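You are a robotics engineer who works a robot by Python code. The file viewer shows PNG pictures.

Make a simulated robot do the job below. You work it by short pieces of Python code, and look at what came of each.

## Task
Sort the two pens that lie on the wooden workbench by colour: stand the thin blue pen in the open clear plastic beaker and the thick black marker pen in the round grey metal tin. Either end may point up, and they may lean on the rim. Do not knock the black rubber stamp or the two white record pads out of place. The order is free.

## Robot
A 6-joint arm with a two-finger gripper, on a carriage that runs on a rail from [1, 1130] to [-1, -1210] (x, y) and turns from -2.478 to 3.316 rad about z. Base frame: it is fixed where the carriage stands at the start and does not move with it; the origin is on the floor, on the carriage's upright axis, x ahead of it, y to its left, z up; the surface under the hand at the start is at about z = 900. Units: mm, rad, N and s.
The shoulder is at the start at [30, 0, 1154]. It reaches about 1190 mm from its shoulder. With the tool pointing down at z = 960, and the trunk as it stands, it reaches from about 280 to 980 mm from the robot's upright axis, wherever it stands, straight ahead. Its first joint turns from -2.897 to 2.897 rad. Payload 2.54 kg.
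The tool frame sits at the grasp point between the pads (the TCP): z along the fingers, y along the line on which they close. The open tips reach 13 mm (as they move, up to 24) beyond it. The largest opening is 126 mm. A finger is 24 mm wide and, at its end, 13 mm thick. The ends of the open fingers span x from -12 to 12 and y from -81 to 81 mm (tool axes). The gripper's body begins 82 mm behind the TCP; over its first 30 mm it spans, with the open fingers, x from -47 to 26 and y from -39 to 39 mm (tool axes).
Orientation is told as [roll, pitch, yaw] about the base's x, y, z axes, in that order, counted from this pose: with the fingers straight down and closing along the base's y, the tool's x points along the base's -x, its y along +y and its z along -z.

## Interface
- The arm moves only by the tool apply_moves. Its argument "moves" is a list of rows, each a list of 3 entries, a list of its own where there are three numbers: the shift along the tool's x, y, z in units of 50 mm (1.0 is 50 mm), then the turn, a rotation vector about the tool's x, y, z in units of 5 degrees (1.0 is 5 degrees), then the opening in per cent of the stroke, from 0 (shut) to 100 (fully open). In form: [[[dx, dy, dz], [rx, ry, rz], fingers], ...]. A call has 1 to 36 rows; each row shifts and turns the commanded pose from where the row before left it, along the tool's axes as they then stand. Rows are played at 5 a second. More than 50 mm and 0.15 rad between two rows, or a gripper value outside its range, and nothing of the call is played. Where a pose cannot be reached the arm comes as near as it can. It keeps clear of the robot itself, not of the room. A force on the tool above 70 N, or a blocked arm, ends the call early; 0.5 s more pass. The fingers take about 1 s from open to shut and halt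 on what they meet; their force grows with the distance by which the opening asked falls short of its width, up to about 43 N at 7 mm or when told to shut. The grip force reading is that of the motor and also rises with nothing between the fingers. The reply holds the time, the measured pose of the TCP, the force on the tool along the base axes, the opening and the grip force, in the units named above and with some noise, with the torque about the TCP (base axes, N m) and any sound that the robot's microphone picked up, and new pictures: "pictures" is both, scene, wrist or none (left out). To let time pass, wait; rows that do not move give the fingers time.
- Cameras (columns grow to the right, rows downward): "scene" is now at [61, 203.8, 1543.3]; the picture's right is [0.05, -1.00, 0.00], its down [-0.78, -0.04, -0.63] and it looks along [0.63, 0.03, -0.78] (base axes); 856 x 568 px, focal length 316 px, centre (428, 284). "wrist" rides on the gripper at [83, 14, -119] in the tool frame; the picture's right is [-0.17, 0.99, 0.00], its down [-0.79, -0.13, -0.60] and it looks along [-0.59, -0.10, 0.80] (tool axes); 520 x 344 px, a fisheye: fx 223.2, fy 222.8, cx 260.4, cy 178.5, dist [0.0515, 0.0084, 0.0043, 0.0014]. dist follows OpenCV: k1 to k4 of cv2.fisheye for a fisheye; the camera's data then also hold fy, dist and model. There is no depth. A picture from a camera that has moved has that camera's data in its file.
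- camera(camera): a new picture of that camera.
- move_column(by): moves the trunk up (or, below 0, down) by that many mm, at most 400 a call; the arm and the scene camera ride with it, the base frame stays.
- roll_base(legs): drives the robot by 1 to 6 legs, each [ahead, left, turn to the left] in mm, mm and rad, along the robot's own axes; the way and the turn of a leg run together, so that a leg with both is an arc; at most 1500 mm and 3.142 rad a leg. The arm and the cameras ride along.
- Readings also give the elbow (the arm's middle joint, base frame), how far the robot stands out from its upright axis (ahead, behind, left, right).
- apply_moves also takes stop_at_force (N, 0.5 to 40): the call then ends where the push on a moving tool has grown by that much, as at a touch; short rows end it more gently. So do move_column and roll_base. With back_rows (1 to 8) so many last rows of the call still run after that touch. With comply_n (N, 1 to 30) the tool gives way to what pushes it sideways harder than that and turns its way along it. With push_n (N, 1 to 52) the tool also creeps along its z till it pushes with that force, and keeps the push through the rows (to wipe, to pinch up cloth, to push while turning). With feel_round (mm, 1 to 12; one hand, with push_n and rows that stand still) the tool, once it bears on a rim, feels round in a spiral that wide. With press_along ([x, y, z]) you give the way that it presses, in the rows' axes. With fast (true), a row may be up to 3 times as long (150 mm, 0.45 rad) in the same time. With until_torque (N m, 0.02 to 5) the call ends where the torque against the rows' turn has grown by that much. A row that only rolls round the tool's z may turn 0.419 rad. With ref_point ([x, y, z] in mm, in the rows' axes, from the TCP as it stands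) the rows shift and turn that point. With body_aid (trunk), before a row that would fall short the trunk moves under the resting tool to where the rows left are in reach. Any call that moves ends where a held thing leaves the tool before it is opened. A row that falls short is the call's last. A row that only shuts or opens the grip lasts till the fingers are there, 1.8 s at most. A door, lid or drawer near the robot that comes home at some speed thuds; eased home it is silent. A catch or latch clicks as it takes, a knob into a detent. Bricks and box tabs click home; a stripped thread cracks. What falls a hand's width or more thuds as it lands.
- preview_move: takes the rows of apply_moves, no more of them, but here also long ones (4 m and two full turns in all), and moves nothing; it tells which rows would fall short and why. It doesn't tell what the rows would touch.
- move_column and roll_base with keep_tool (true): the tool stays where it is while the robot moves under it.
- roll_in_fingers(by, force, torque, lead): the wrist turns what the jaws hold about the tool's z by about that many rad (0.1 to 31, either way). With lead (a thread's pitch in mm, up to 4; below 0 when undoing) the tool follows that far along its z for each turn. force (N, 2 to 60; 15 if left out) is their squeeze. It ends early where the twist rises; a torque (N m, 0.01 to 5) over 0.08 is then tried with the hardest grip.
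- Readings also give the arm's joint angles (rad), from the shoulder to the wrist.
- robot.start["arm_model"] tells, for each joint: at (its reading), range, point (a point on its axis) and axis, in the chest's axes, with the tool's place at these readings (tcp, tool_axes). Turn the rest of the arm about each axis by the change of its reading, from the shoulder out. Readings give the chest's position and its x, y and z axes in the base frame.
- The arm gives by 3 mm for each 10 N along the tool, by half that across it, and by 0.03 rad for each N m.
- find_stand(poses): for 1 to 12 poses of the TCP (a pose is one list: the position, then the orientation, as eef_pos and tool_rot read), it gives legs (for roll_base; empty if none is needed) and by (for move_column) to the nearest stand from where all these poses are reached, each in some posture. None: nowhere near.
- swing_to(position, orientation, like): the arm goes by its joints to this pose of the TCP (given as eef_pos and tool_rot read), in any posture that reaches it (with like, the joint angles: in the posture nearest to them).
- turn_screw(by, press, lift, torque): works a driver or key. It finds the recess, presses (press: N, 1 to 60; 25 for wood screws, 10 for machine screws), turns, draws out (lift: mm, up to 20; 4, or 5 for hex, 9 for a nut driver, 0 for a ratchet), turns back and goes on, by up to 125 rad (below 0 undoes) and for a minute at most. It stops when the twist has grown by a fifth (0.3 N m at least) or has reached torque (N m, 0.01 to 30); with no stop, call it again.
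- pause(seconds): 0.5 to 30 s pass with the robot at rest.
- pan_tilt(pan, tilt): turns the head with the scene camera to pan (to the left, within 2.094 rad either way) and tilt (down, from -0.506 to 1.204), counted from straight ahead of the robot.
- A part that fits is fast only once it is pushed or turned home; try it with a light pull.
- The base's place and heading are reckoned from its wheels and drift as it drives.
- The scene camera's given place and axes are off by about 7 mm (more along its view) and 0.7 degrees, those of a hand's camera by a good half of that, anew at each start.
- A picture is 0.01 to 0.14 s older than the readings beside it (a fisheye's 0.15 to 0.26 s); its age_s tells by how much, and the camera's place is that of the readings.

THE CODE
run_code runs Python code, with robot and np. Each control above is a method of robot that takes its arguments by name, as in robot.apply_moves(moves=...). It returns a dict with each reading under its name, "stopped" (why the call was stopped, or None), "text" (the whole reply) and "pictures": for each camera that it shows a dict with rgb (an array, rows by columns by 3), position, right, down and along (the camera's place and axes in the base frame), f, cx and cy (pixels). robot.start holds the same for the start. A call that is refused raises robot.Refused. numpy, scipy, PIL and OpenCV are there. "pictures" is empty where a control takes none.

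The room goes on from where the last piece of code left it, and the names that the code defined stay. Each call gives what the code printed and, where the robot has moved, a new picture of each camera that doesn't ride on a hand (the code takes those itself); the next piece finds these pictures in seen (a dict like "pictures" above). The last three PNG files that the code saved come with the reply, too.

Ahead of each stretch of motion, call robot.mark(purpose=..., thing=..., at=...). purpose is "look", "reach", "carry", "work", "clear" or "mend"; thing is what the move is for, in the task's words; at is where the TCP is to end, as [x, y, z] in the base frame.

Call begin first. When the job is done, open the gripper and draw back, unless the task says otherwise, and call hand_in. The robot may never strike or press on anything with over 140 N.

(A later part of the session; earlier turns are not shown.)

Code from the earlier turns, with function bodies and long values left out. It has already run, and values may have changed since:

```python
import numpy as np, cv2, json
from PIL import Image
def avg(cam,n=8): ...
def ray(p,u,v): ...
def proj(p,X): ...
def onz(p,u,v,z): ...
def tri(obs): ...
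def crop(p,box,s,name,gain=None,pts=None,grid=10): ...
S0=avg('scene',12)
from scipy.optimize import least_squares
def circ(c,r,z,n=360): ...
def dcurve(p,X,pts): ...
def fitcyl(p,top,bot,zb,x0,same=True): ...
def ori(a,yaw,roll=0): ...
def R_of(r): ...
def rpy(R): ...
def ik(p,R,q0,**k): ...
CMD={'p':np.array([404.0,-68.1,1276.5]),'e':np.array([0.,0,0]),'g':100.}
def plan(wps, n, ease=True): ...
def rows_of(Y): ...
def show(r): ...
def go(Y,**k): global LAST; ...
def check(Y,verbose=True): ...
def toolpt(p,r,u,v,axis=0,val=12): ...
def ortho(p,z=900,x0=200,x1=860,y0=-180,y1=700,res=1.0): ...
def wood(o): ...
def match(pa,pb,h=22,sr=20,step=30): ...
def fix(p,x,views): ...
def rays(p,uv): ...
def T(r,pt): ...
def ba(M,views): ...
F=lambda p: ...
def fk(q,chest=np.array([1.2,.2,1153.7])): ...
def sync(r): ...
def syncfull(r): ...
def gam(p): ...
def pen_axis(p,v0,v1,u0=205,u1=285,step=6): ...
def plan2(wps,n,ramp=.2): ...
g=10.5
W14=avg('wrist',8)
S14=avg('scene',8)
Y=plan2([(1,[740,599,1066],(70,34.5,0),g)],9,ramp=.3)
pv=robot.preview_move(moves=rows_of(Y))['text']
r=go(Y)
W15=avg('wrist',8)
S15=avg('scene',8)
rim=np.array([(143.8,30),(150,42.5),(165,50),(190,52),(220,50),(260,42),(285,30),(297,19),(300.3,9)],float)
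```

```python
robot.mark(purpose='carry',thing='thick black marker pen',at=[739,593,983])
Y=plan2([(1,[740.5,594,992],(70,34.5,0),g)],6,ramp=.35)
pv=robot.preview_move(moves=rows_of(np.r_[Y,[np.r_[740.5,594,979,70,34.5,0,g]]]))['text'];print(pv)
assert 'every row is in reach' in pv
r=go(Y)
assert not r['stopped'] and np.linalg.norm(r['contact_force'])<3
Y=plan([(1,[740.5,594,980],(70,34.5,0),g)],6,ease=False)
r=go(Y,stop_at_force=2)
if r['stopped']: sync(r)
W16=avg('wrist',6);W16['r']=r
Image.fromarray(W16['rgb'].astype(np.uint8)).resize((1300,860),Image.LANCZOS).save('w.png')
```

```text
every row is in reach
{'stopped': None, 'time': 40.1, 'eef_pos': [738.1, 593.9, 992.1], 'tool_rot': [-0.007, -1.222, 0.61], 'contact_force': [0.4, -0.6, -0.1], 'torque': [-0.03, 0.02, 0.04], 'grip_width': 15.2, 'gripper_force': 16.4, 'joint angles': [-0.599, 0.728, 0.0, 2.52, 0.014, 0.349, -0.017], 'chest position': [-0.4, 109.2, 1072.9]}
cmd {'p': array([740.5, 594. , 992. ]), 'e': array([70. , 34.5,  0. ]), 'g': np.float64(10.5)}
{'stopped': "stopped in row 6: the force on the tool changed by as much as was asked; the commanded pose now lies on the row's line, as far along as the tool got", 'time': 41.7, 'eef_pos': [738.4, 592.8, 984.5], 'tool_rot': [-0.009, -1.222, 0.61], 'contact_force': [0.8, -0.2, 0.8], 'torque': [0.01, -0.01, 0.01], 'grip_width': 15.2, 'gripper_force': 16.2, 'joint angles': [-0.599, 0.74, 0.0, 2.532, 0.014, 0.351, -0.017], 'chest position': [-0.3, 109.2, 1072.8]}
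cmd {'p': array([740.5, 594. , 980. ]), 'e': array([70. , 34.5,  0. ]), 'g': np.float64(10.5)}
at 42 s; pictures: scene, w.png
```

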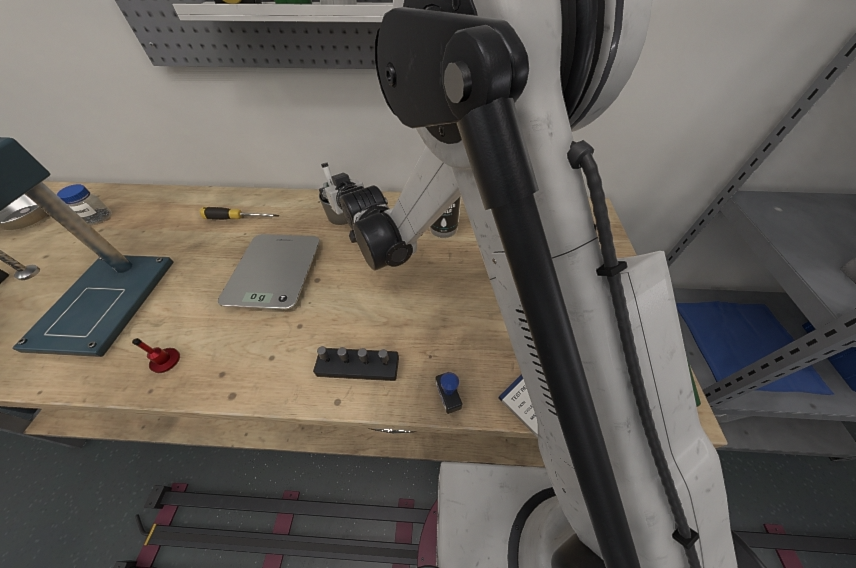

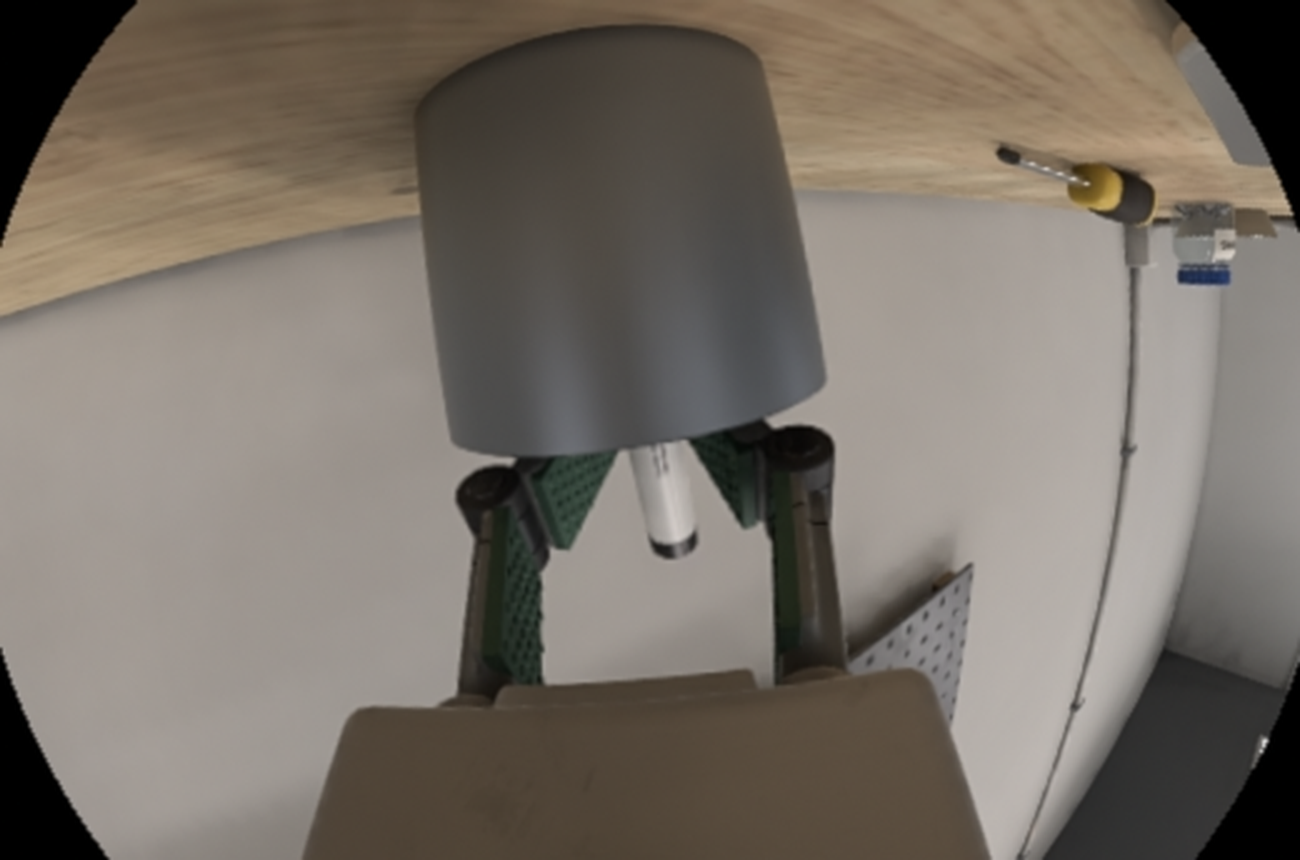

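```python
p=CMD['p'].copy()
robot.mark(purpose='clear',thing='thick black marker pen',at=[615,510,1085])
r=go(np.array([np.r_[p,70,34.5,0,gg] for gg in (23,23)]))
W17=avg('wrist',4);W17['r']=r
Image.fromarray(W17['rgb'].astype(np.uint8)).resize((1300,860),Image.LANCZOS).save('w.png')
Y=plan2([(.3,[703,569,1022],(69,34.5,0),23),(1,[615,500,1085],(62,33.5,0),70)],8,ramp=.3)
print(Y);print(robot.preview_move(moves=rows_of(Y))['text'])
```

```text
{'stopped': None, 'time': 42.5, 'eef_pos': [738.4, 592.7, 984.6], 'tool_rot': [-0.007, -1.22, 0.61], 'contact_force': [0.5, -0.1, 0.0], 'torque': [-0.02, 0.01, 0.01], 'grip_width': 27.8, 'gripper_force': 0.0, 'joint angles': [-0.599, 0.74, 0.0, 2.532, 0.014, 0.351, -0.017], 'chest position': [-0.3, 109.2, 1072.9]}
cmd {'p': array([738.4, 592.8, 984.5]), 'e': array([70. , 34.5,  0. ]), 'g': np.float64(23.0)}
[[ 732.5  589.   991.3   69.9   34.5    0.    23. ]
 [ 718.5  579.7 1006.9   69.6   34.5    0.    23. ]
 [ 698.1  565.5 1026.3   68.8   34.5    0.    23.2]
 [ 677.4  550.2 1043.6   67.7   34.4    0.    28.1]
 [ 656.8  534.3 1059.4   66.1   34.2    0.    38.3]
 [ 636.2  517.7 1073.1   64.2   33.9    0.    52.6]
 [ 621.3  505.4 1081.7   62.7   33.6    0.    64.6]
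 [ 615.   500.  1085.    62.    33.5    0.    70. ]]
every row is in reach
at 43 s; pictures: scene, w.png
```

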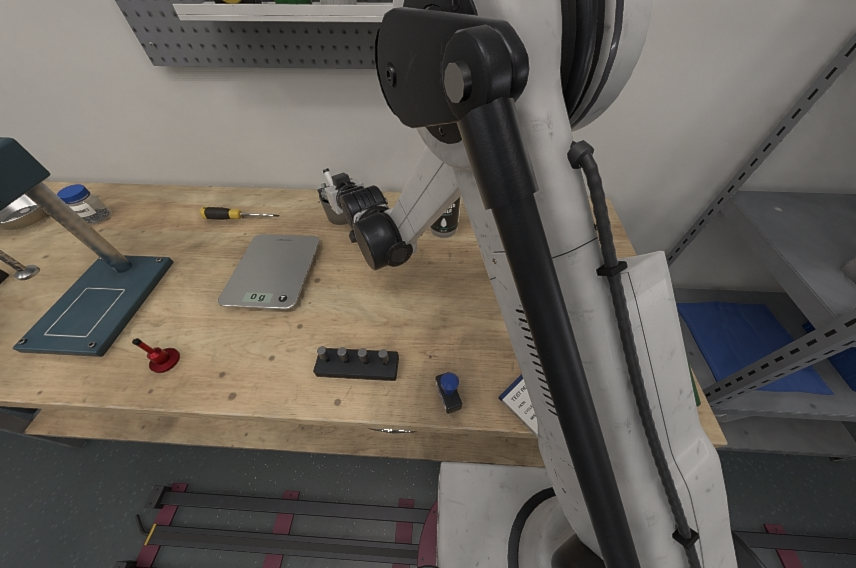

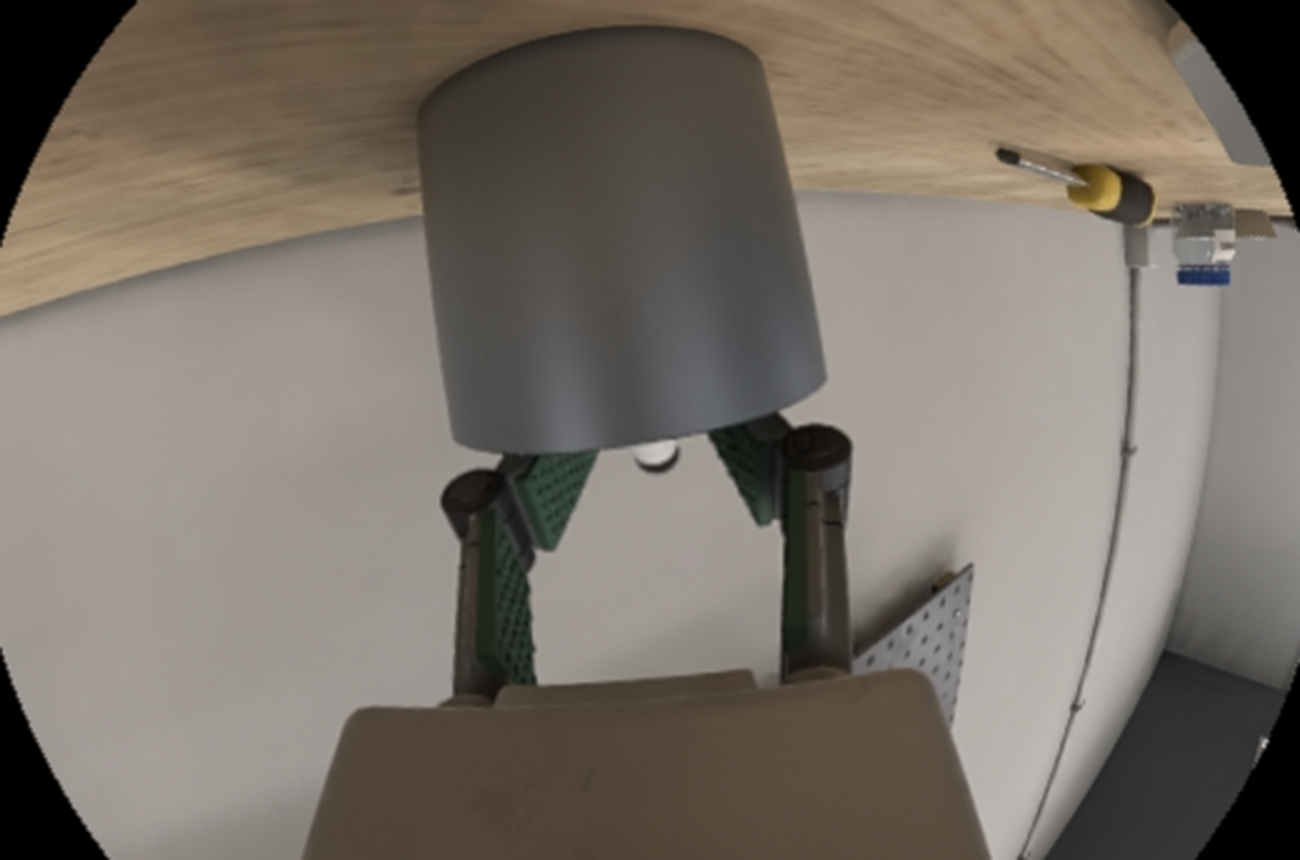

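```python
robot.mark(purpose='clear',thing='thick black marker pen',at=[590,478,1085])
Y=plan2([(.27,[703,569,1022],(69,34.5,0),23),(1,[590,478,1085],(52,33.3,0),80)],9,ramp=.3)
pv=robot.preview_move(moves=rows_of(Y))['text'];assert 'every row is in reach' in pv
r=go(Y)
W18=avg('wrist',6);W18['r']=r;S18=avg('scene',8)
Image.fromarray(W18['rgb'].astype(np.uint8)).resize((1300,860),Image.LANCZOS).save('w.png')
crop(S18,(295,140,565,250),5,'a.png',grid=20)
```

```text
{'stopped': None, 'time': 44.8, 'eef_pos': [590.4, 480.3, 1085.6], 'tool_rot': [-0.003, -0.906, 0.586], 'contact_force': [-0.1, -1.2, -1.3], 'torque': [-0.01, 0.01, 0.02], 'grip_width': 99.6, 'gripper_force': 0.0, 'joint angles': [-0.585, 0.192, 0.0, 2.321, -0.002, 0.665, 0.002], 'chest position': [-0.3, 109.2, 1072.9]}
cmd {'p': array([ 590.,  478., 1085.]), 'e': array([52. , 33.3,  0. ]), 'g': np.float64(79.99999999999999)}
at 45 s; pictures: scene, w.png, a.png
```

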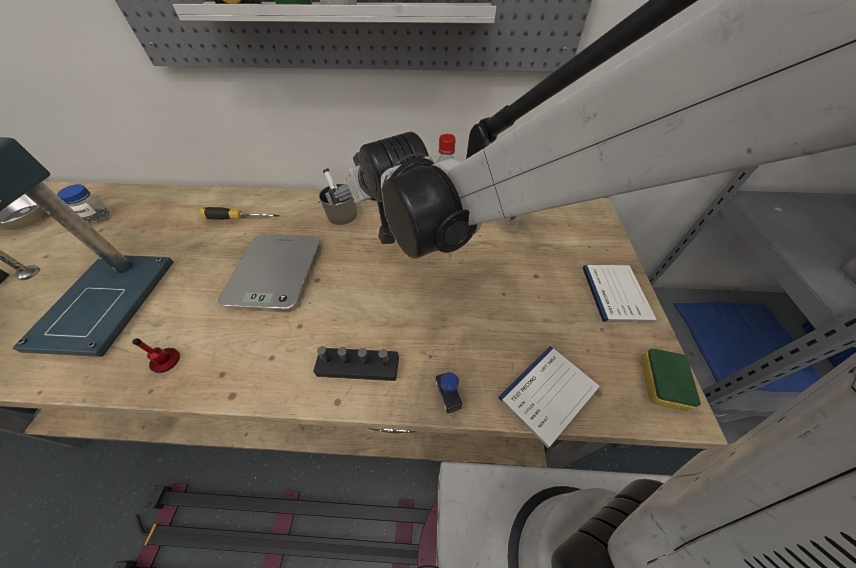

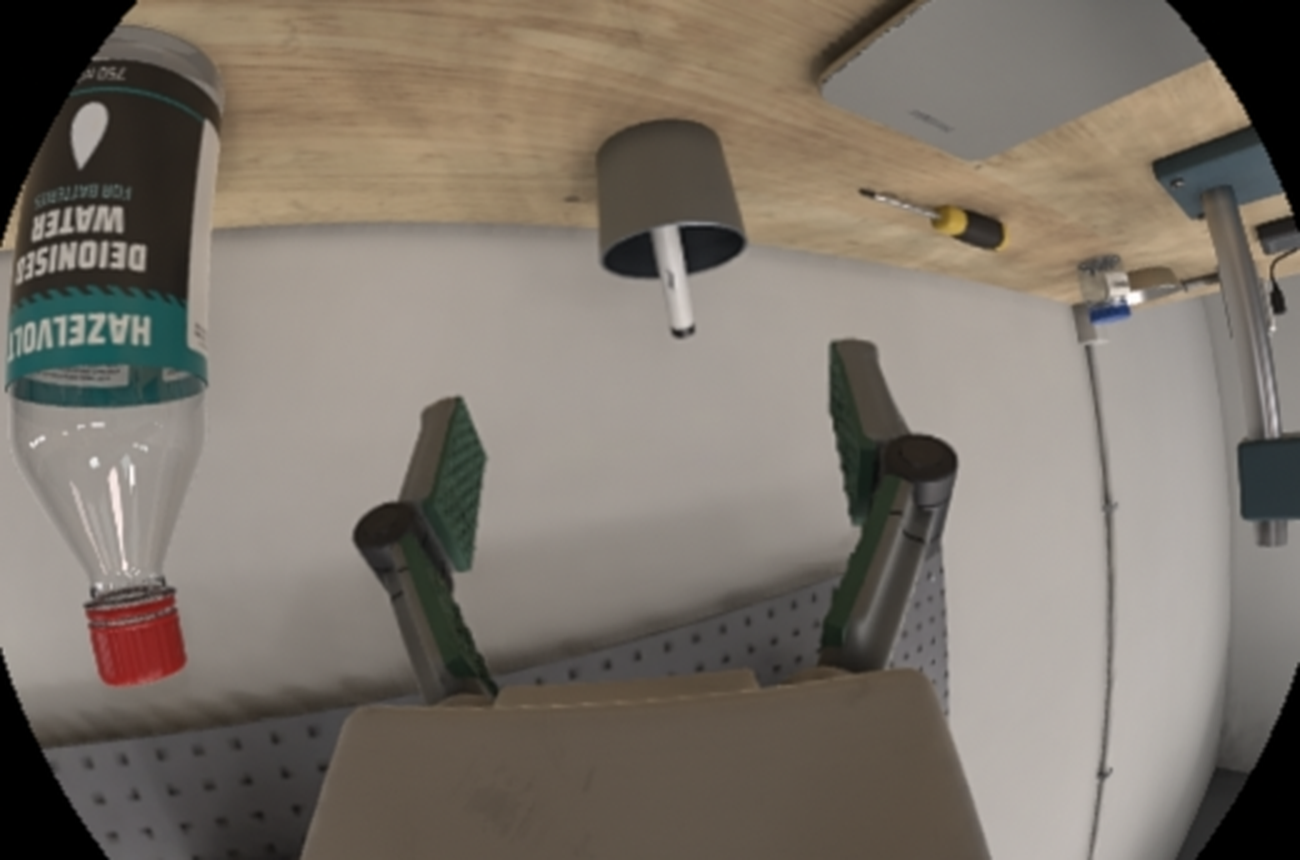

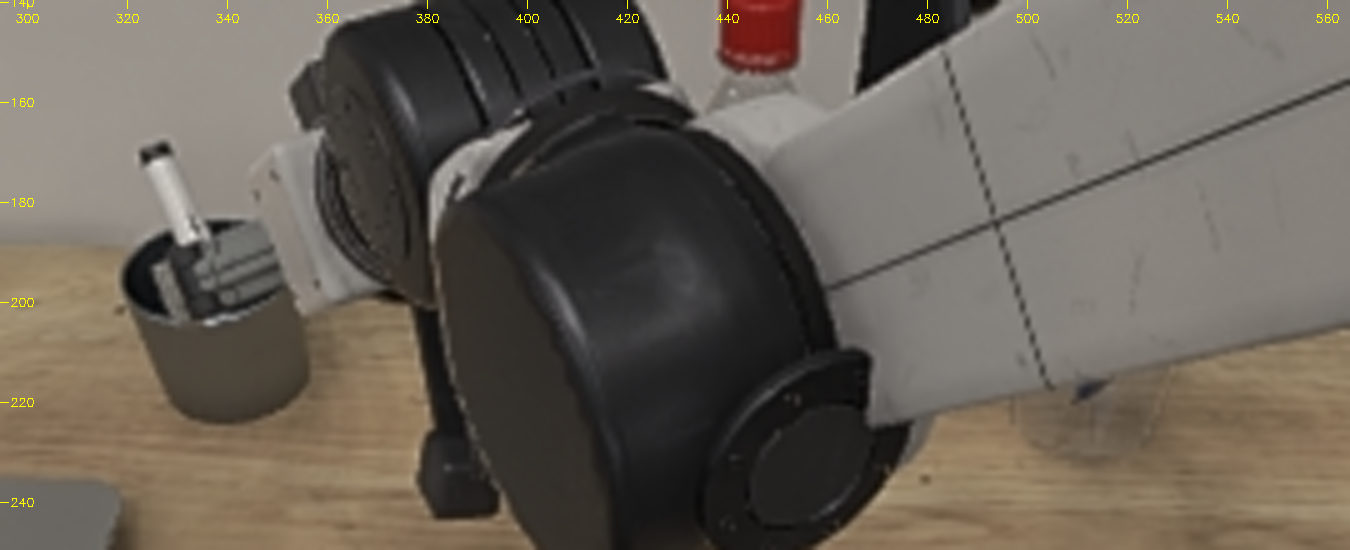

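```python
A=ortho(F(S0),903,150,860,-200,800);B=ortho(F(S18),903,150,860,-200,800)
Image.fromarray(((A+B)/2)[::-1,::-1].clip(0,255).astype(np.uint8)).save('a.png')
crop(S14,(440,170,510,240),8,'b.png')
print('marker top',tri([(F(S18),325.5,169.5),(F(W18),273,133)]))
```

```text
marker top (array([ 776.9,  618.2, 1006.9]), [1.6, 1.6])
at 45 s; pictures: a.png, b.png
```

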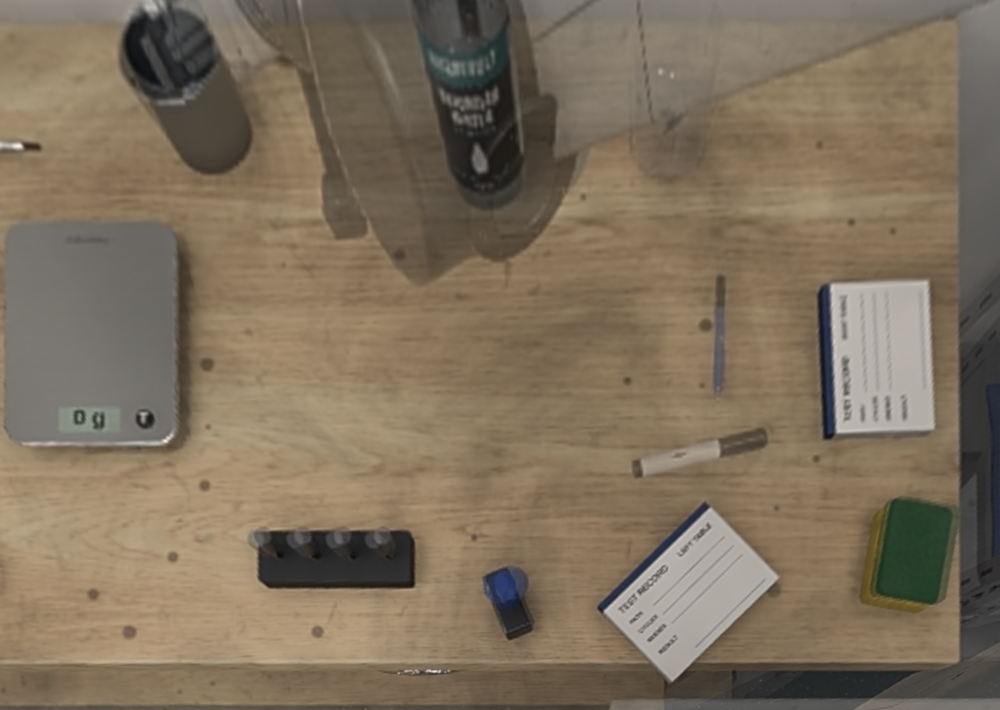

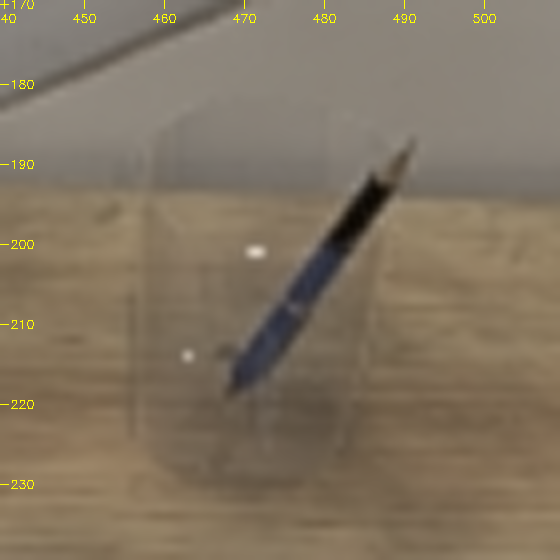

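Request:
hand_in()

```text
Handed in.
```

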